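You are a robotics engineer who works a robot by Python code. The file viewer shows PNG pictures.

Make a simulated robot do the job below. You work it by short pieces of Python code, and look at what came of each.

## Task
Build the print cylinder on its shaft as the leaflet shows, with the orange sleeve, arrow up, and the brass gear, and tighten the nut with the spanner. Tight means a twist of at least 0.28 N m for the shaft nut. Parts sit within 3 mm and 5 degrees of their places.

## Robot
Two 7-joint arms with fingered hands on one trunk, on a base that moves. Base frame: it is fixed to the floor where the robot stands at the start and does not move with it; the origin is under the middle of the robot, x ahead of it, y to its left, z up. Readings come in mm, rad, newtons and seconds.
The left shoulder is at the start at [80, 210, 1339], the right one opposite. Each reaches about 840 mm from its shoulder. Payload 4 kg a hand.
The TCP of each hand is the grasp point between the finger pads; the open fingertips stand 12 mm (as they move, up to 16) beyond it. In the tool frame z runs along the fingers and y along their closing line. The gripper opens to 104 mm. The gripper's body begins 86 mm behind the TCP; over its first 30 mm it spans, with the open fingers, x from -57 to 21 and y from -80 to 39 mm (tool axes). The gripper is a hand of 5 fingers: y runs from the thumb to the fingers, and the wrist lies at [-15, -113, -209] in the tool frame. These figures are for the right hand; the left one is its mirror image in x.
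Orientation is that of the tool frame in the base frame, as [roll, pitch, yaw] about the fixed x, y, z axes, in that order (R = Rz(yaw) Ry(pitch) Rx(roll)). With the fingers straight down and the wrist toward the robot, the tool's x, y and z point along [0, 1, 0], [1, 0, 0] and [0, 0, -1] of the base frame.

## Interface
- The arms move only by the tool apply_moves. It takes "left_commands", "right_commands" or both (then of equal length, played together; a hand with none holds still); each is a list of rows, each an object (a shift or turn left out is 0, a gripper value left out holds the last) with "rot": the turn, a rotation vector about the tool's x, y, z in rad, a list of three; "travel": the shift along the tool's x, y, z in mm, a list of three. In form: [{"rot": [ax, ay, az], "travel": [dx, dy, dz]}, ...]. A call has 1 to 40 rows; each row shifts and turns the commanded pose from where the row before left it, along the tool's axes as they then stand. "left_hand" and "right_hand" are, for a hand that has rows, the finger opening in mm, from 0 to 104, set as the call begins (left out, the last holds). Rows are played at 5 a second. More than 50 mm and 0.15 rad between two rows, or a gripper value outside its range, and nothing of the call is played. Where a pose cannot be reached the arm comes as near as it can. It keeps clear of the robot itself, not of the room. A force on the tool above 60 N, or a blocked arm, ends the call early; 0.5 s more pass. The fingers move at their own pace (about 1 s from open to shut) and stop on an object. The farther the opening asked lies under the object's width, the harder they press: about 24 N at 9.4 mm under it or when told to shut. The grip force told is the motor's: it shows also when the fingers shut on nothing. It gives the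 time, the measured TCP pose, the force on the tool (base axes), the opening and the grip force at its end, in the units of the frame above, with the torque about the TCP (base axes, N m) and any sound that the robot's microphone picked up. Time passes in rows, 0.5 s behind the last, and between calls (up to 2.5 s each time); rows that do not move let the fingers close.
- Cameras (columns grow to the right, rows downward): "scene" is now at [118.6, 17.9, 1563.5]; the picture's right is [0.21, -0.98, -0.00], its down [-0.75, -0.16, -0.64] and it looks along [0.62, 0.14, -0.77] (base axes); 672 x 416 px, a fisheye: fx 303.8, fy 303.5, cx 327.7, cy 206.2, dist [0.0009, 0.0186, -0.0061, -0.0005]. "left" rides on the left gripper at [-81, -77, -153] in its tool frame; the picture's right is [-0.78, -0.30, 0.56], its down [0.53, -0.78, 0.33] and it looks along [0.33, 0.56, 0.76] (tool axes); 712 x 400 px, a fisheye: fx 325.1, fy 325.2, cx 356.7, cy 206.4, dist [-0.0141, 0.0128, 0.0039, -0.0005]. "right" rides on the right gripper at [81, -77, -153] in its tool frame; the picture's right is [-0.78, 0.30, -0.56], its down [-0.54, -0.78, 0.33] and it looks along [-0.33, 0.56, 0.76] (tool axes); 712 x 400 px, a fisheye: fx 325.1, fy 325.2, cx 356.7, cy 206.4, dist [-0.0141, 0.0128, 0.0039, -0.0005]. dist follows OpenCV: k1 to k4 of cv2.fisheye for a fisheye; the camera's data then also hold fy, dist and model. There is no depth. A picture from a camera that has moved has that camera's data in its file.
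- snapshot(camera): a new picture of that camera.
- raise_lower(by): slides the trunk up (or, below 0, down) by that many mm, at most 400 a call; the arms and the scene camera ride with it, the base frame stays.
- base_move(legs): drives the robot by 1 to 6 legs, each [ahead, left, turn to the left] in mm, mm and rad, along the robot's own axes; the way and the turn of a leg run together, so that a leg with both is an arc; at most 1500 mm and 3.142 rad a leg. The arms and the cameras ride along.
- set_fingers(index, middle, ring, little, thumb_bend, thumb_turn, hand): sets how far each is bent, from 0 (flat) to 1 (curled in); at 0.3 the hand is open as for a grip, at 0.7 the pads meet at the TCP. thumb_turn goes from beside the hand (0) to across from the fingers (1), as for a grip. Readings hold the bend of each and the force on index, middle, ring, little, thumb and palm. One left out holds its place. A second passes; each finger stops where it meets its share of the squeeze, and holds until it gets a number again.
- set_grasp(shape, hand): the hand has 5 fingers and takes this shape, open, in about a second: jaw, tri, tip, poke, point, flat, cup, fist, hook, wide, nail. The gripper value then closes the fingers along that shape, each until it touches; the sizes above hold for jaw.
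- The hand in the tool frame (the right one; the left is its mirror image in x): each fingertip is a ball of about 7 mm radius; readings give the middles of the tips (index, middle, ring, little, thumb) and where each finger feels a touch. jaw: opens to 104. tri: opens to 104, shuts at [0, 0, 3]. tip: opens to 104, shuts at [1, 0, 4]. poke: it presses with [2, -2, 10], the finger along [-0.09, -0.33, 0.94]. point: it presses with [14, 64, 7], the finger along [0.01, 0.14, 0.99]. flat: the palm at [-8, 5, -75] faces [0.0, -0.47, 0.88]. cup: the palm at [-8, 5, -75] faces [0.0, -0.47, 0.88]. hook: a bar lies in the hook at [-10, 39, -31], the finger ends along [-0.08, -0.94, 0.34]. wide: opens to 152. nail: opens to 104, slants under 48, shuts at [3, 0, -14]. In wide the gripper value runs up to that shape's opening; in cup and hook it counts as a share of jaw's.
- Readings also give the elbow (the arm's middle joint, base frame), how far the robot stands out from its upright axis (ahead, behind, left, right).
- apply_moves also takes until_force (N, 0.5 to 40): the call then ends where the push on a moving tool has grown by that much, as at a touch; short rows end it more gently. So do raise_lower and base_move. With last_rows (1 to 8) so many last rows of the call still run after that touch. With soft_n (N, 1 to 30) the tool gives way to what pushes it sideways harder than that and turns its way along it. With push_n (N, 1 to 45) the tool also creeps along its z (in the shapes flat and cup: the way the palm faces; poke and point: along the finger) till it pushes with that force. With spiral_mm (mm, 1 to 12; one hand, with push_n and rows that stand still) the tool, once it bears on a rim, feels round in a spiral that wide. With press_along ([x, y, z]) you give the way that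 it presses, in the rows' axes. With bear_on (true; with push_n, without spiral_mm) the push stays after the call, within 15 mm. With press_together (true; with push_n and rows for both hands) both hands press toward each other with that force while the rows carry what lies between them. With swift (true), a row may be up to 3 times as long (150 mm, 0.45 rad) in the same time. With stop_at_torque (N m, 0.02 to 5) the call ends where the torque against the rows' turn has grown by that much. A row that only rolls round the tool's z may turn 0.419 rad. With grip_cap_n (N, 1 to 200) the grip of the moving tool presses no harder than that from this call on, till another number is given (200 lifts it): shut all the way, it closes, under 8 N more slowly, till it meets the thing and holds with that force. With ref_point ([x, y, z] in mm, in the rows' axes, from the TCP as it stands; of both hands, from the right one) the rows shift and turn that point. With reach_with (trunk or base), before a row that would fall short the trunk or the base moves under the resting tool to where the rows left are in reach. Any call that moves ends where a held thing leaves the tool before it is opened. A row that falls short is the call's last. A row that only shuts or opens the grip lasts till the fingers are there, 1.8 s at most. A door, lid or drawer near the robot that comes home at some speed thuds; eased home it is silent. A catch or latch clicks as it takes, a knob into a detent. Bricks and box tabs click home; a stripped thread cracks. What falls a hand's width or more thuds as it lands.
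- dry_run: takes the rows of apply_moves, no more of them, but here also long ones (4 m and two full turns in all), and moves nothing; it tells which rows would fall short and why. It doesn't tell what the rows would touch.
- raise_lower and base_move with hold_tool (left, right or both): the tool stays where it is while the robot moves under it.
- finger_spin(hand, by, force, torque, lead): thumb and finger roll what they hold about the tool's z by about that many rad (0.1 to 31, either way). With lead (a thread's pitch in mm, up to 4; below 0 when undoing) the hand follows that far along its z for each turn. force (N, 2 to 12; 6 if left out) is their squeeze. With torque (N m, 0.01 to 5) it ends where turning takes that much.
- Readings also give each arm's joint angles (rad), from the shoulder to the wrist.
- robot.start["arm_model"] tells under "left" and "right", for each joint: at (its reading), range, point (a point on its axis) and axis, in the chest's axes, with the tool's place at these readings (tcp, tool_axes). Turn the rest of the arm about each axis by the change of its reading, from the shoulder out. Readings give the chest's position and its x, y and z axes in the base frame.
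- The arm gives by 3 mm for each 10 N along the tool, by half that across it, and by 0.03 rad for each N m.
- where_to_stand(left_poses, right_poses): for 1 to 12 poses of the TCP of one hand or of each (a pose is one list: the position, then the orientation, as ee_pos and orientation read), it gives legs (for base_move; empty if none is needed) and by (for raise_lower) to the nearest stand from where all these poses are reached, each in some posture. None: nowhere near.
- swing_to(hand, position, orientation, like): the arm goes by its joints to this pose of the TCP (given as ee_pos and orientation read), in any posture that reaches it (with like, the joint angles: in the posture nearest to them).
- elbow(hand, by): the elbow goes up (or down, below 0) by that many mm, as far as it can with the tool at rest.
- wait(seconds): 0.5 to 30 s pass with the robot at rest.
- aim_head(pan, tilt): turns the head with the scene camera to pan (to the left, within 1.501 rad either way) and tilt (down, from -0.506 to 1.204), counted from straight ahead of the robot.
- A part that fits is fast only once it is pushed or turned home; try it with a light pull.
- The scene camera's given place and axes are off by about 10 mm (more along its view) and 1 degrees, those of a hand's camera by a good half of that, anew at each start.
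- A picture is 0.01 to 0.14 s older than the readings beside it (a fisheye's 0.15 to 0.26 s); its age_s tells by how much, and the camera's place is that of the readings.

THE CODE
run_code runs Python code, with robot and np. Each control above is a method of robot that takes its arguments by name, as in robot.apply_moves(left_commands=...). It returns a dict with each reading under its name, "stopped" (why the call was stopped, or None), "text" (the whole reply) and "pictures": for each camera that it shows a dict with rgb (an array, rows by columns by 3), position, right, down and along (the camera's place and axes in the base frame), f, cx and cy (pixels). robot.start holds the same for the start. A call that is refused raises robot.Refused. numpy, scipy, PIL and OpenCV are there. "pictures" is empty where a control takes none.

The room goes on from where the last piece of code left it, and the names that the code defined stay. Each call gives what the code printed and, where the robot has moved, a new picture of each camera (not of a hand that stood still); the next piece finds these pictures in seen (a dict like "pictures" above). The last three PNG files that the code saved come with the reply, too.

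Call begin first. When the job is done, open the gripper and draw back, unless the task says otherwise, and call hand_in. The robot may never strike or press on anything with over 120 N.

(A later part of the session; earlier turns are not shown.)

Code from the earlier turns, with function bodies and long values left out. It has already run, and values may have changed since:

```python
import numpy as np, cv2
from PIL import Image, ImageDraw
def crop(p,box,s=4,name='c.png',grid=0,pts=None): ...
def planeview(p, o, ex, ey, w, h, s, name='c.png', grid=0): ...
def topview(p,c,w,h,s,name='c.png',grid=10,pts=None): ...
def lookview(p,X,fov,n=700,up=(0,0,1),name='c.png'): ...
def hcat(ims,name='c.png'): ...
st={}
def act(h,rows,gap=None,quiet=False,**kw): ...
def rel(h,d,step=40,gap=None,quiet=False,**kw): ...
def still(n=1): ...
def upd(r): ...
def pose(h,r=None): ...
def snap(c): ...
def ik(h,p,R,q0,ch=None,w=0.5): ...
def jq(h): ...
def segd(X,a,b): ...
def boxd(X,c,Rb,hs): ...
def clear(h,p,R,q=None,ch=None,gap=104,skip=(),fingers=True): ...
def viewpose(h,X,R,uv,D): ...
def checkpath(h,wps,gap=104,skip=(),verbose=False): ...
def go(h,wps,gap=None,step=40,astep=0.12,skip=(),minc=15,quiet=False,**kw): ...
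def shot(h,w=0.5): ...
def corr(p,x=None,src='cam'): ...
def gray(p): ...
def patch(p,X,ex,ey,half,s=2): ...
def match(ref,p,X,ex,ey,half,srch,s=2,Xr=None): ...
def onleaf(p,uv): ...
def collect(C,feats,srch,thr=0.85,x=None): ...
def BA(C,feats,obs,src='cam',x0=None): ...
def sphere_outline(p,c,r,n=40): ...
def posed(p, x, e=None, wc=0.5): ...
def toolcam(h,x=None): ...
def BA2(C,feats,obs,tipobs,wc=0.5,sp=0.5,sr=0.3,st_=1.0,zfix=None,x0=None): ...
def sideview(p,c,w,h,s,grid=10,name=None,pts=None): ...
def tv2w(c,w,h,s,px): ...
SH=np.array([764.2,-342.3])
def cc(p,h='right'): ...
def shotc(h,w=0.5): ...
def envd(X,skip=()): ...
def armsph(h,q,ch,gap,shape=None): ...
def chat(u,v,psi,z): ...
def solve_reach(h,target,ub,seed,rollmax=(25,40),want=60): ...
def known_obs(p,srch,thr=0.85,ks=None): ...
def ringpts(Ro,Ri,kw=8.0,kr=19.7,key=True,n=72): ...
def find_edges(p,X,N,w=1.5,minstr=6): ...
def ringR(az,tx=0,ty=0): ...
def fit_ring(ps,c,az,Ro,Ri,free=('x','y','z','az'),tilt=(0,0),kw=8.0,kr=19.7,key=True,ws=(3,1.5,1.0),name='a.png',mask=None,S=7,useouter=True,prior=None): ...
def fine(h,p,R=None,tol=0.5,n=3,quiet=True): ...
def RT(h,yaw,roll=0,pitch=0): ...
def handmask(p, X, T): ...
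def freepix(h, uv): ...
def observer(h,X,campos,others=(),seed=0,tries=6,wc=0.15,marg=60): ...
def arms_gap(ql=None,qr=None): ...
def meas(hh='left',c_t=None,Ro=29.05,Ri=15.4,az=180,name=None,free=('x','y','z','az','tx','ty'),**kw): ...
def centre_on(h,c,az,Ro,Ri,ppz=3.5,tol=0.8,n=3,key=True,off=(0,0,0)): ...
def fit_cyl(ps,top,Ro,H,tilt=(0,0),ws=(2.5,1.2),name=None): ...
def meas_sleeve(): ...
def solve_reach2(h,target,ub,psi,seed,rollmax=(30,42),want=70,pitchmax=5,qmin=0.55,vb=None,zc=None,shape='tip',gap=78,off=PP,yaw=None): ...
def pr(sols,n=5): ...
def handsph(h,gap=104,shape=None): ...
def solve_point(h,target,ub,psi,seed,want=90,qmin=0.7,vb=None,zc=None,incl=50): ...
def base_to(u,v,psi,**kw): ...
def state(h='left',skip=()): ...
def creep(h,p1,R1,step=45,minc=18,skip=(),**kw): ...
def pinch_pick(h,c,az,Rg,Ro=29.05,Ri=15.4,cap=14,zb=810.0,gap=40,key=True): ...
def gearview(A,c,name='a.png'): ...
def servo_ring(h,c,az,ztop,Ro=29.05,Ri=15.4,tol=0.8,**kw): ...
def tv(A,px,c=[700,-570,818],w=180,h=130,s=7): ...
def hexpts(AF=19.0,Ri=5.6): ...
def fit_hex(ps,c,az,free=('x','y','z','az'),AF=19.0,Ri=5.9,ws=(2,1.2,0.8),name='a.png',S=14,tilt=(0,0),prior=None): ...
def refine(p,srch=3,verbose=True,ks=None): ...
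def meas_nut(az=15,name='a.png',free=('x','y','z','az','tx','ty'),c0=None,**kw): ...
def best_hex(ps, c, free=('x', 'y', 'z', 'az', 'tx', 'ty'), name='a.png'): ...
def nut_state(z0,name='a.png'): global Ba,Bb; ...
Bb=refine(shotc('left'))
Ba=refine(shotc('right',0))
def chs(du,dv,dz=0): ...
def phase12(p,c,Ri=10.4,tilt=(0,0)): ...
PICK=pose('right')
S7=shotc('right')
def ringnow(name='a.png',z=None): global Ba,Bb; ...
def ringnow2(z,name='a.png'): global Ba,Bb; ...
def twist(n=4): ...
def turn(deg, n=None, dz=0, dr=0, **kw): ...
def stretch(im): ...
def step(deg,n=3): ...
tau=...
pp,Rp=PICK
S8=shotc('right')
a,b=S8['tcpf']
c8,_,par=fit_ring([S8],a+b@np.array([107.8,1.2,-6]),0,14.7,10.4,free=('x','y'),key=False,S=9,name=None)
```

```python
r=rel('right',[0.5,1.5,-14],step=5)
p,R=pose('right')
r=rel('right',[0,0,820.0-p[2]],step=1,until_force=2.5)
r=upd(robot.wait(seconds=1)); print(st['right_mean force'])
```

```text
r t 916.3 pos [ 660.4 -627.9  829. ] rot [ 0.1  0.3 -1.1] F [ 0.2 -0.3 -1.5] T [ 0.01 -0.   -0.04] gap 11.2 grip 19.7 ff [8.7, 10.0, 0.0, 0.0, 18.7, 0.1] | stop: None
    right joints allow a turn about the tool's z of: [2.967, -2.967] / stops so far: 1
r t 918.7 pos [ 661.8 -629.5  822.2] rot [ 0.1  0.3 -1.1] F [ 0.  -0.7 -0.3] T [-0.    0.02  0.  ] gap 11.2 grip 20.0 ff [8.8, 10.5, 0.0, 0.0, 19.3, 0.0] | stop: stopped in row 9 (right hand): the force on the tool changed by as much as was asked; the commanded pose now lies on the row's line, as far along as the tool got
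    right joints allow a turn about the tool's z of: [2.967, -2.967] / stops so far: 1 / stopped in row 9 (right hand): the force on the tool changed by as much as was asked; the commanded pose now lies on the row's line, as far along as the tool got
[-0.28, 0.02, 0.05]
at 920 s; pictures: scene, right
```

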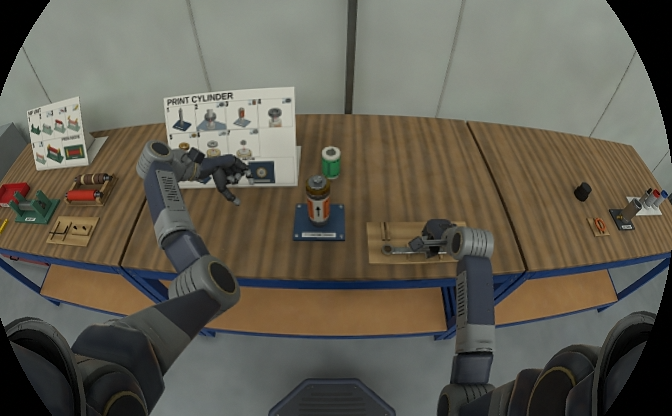

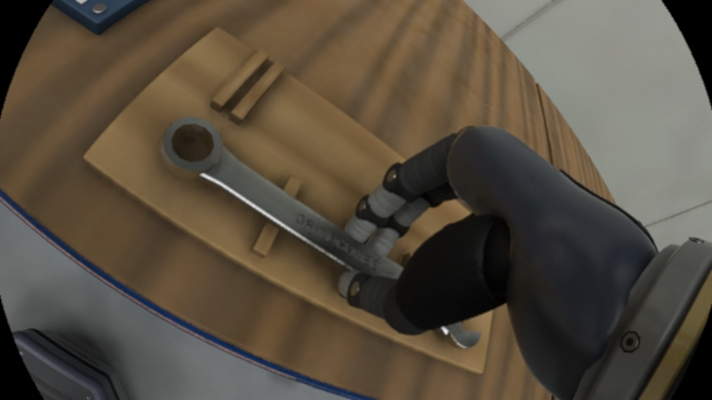

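```python
r=act('right',still(2),gap=0,grip_cap_n=5,quiet=True)
r=act('right',still(4),gap=40)
r=rel('right',[0,0,60],step=10)
S9=shotc('right')
r=go('right',[([700,-560,1000],RT('right',0)),([745,-440,1000],RT('right',0))],step=30,skip=('table',)); state('right')
c,az=nut_state(979.5); print(c,az)
hcat([lookview(Bb,[*SH,895],220,700,name=None),lookview(Ba,[*SH,915],200,700,name=None)],'b.png')
topview(S9,[663,-630,822],300,80,4,'c.png')
```

```text
r t 922.6 pos [ 661.8 -629.4  822.2] rot [ 0.1  0.3 -1.1] F [-0.  -1.1  0.6] T [-0.01  0.01 -0.04] gap 38.1 grip 0.0 ff [0.0, 0.1, 0.1, 0.0, 0.0, 0.0] | stop: None
    right joints allow a turn about the tool's z of: [2.967, -2.967] / stops so far: 1
r t 924.2 pos [ 661.5 -629.6  882.5] rot [ 0.1  0.3 -1.1] F [ 0.3 -0.7  0.1] T [-0.02  0.01 -0.03] gap 38.1 grip 0.1 ff [0.1, 0.0, 0.0, 0.0, 0.1, 0.0] | stop: None
    right joints allow a turn about the tool's z of: [3.316, -3.142] / stops so far: 1
r t 927.5 pos [ 743.4 -438.3  997.1] rot [ 0.1 -0.1  0.4] F [-0.3 -0.6  0.4] T [-0.02 -0.02  0.01] gap 38.1 grip 0.0 ff [0.0, 0.0, 0.0, 0.0, 0.1, 0.0] | stop: None
    right joints allow a turn about the tool's z of: [1.92, -2.269] / stops so far: 1
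   q [-0.12  0.69 -0.32  1.47 -0.05 -1.52  0.42] elbow [ 409. -575. 1038.] wrist [ 626. -454. 1210.] chest z 1281 {'table': 230, 'wall': 488, 'leaflet': 247, 'strut': 302, 'shaft': 70, 'stack': 64, 'green': 189}
hex {'x': 764.55, 'y': -342.43, 'z': 979.03, 'az': 43.97} n 126 med 0.19
[ 764.545 -342.434  979.03 ] 43.97470412380567
at 928 s; pictures: scene, right, a.png, b.png, c.png
```

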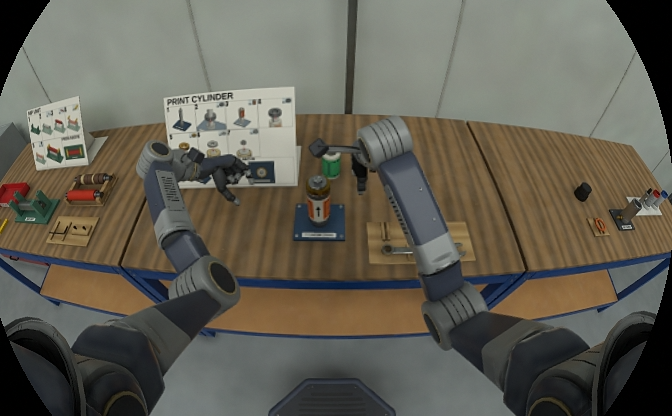

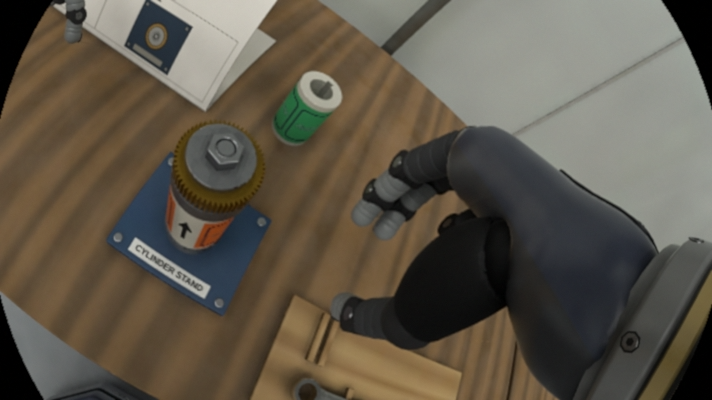

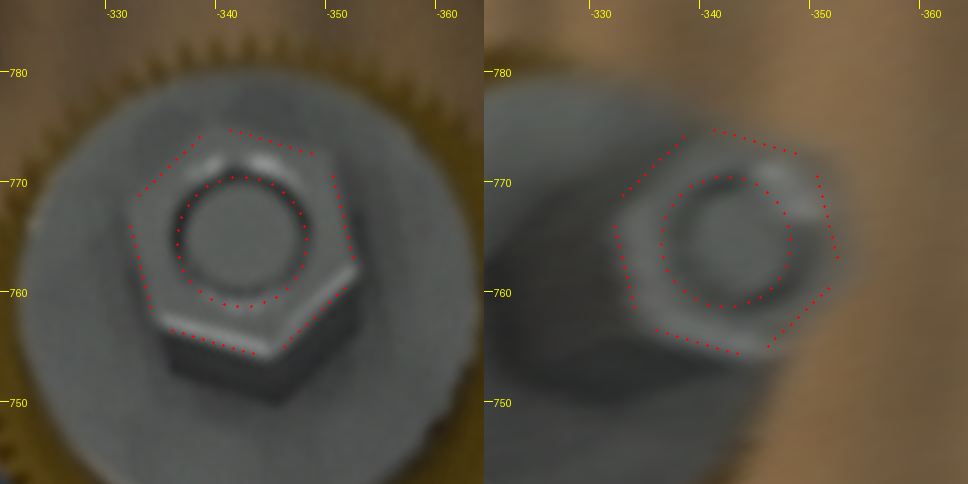

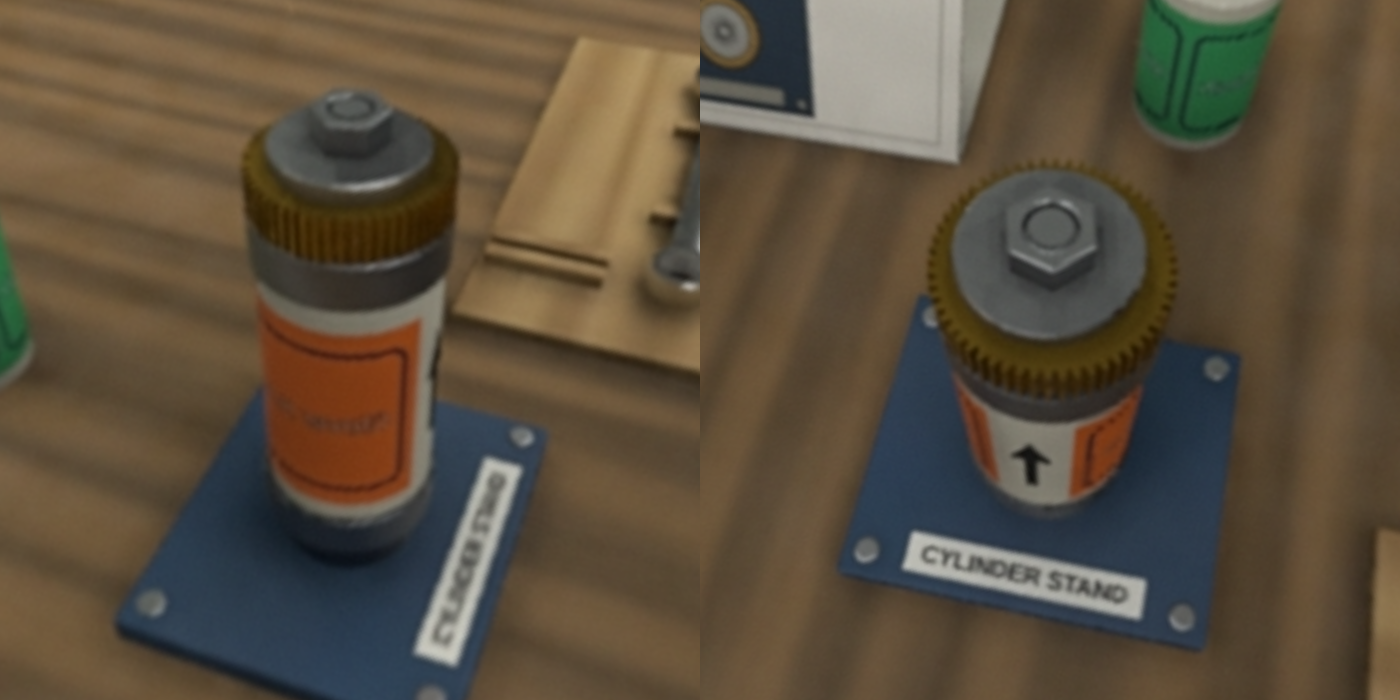

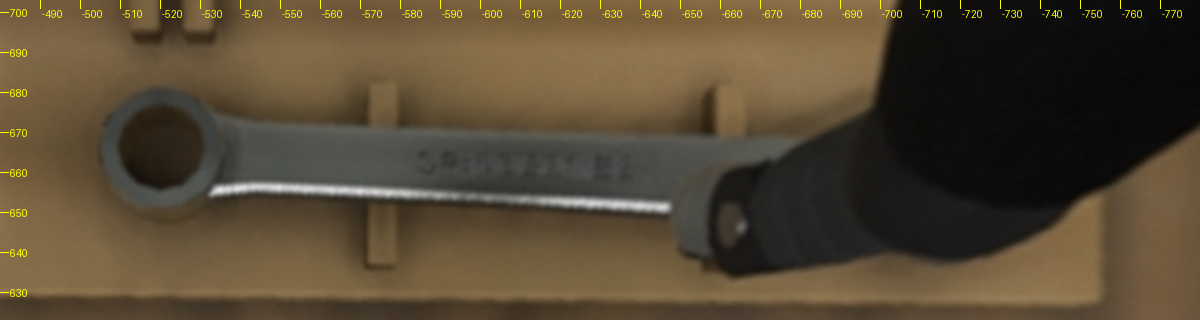

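```python
r=go('right',[([640,-580,1020],RT('right',0))],gap=90,step=30); state('right')
r=go('left',[([700,-110,990],RT('left',-10,15)),([620,-100,1010],RT('left',0,0))],gap=90,step=30); state('left')
r=upd(robot.aim_head(pan=0.2,tilt=0.65))
Sc=snap('scene'); L=shotc('left')
u=np.array([150,0,260.]); u/=np.linalg.norm(u)
planeview(Sc,[974,-61,934],[0,-1,0],-u,460,330,2.4,'a.png')
planeview(L,[974,-61,934],[0,-1,0],-u,460,330,2.4,'b.png')
Image.fromarray(Sc['rgb']).resize((1344,832),Image.BICUBIC).save('c.png')
```

```text
r t 930.2 pos [ 638.2 -582.  1024.2] rot [-0.5  0.  -0.2] F [ 0.4 -0.1 -0.1] T [0.01 0.03 0.02] gap 88.4 grip 0.0 ff [0.1, 0.0, 0.0, 0.1, 0.1, 0.0] | stop: None
    right joints allow a turn about the tool's z of: [3.491, -3.665] / stops so far: 1
   q [ 0.19  0.42 -0.2   2.    0.06 -1.76  0.06] elbow [ 336. -615. 1000.] wrist [ 522. -595. 1234.] chest z 1281 {'table': 258, 'wall': 589, 'leaflet': 411, 'strut': 476, 'shaft': 227, 'stack': 219, 'green': 325}
l t 931.9 pos [ 617.5  -99.7 1011.9] rot [ 0.2 -0.1  0.2] F [-0.  -0.5 -0.7] T [0.03 0.01 0.01] gap 91.2 grip 0.1 ff [0.1, 0.0, 0.0, 0.0, 0.0, 0.0] | stop: None
    left joints allow a turn about the tool's z of: [3.491, -3.665] / stops so far: 1
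   q [-0.12  0.39  0.5   2.02  0.05 -1.75 -0.38] elbow [ 329. -192.  999.] wrist [ 499.  -85. 1222.] chest z 1281 {'table': 254, 'wall': 609, 'leaflet': 290, 'strut': 310, 'shaft': 240, 'stack': 230, 'green': 379}
at 934 s; pictures: scene, right, left, a.png, b.png, c.png
```

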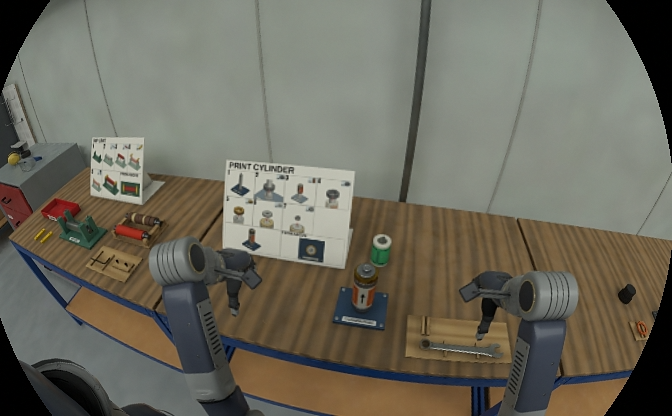

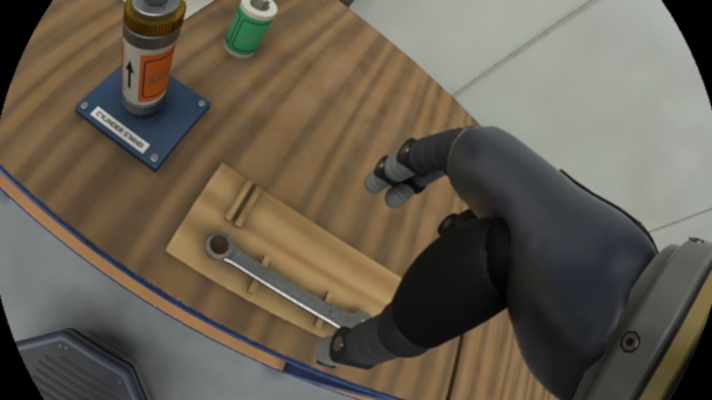

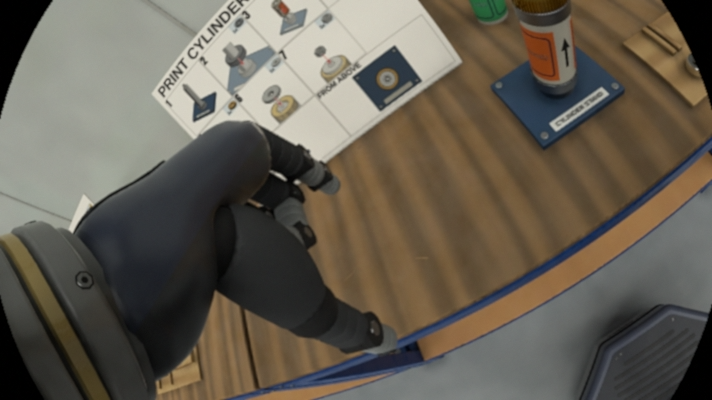

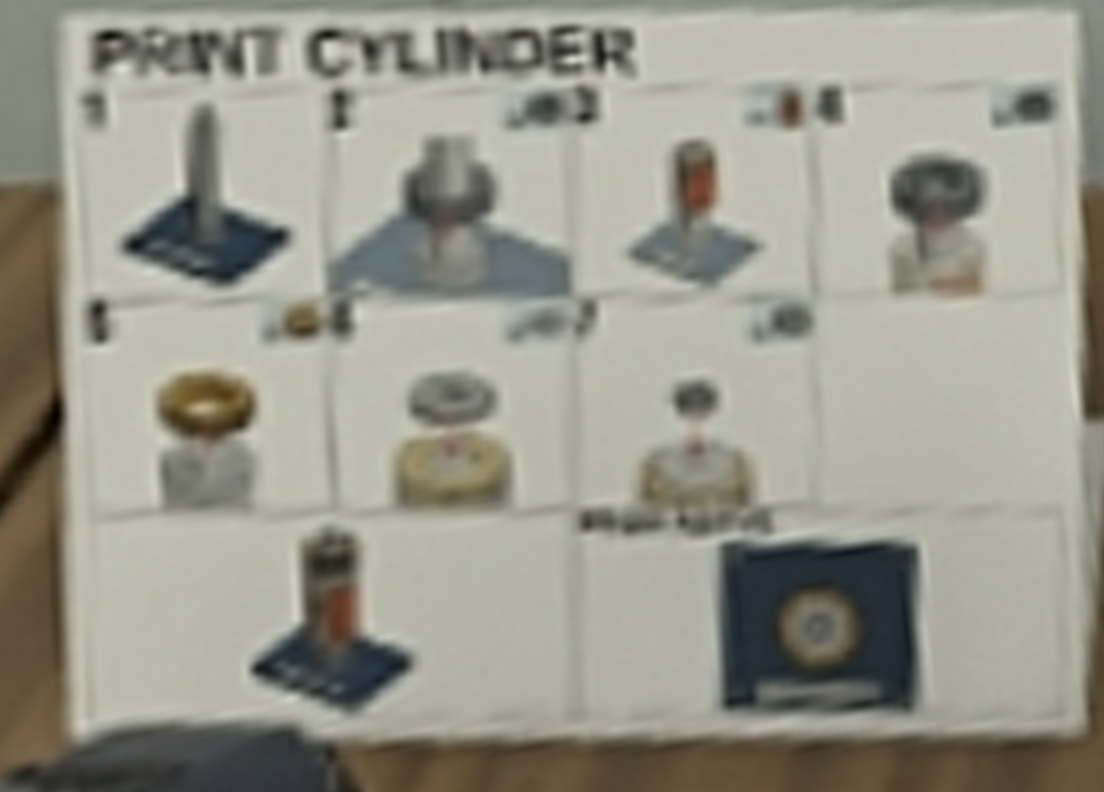

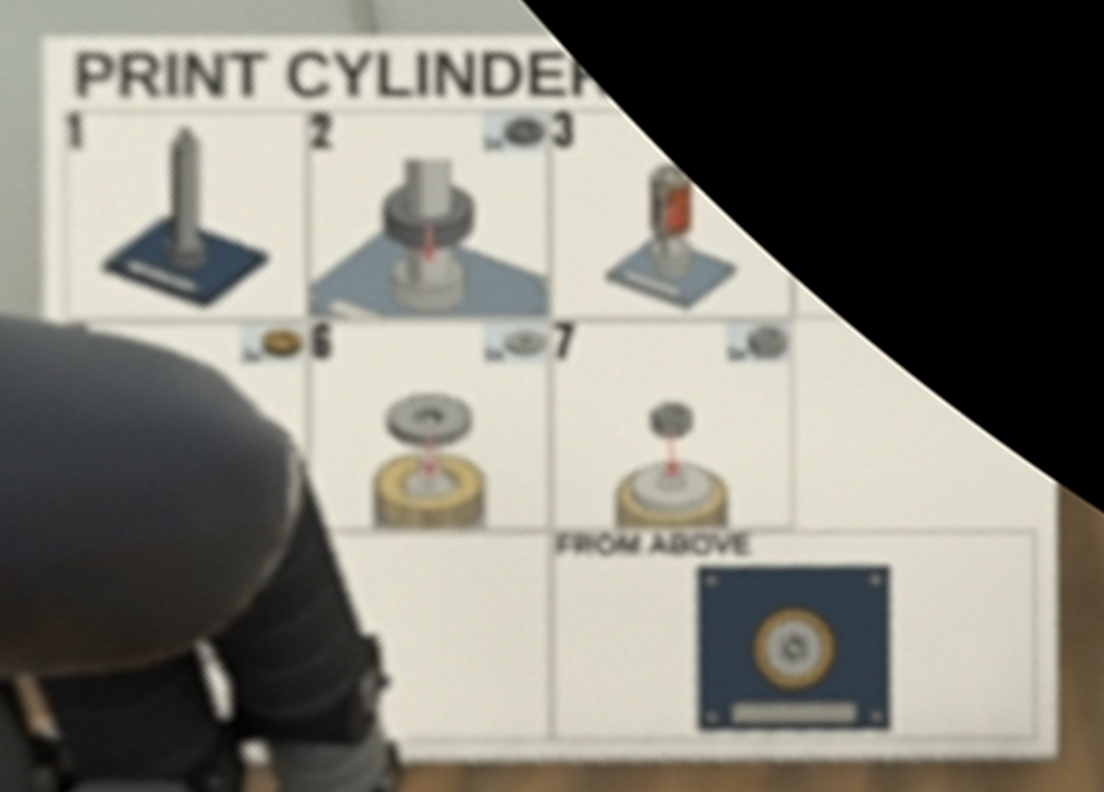

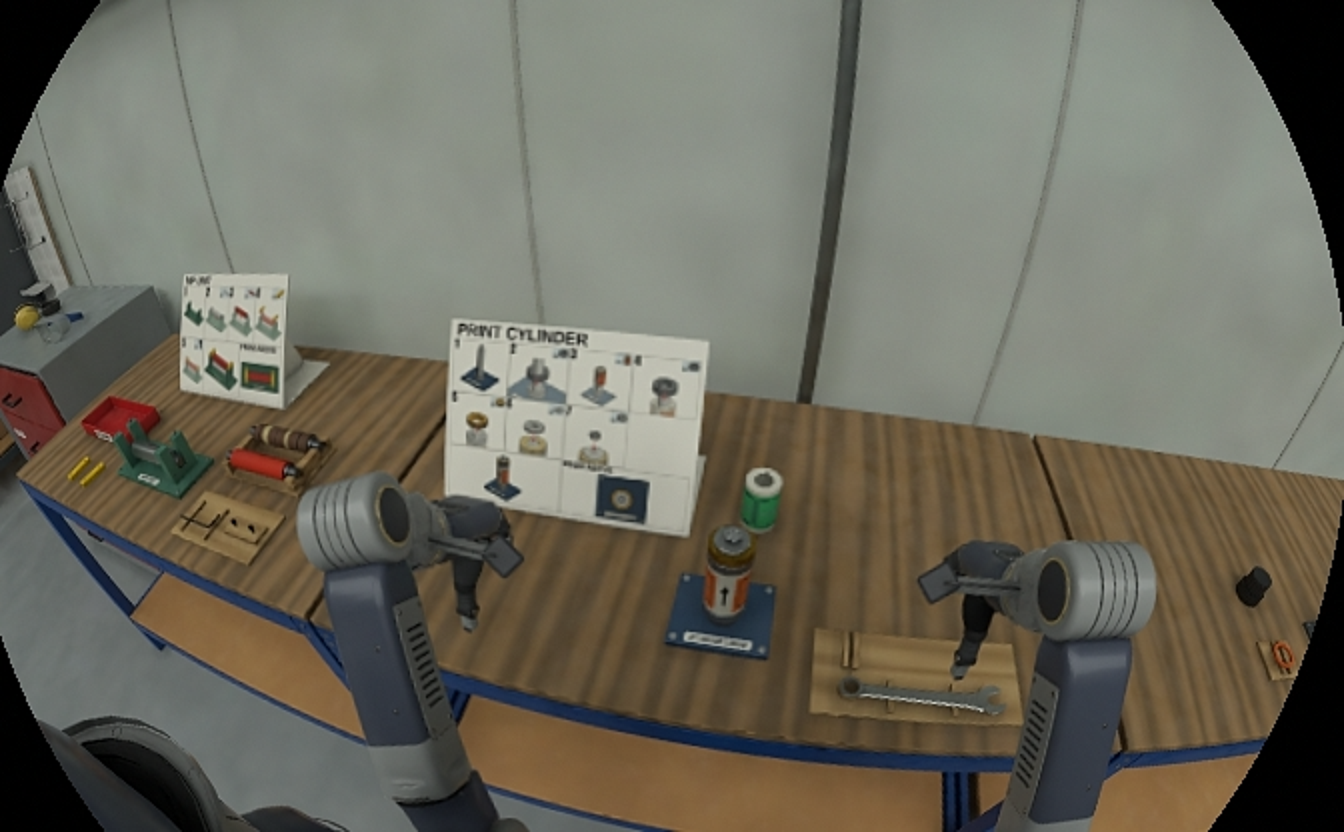

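Request:
hand_in()

```text
Handed in.
```

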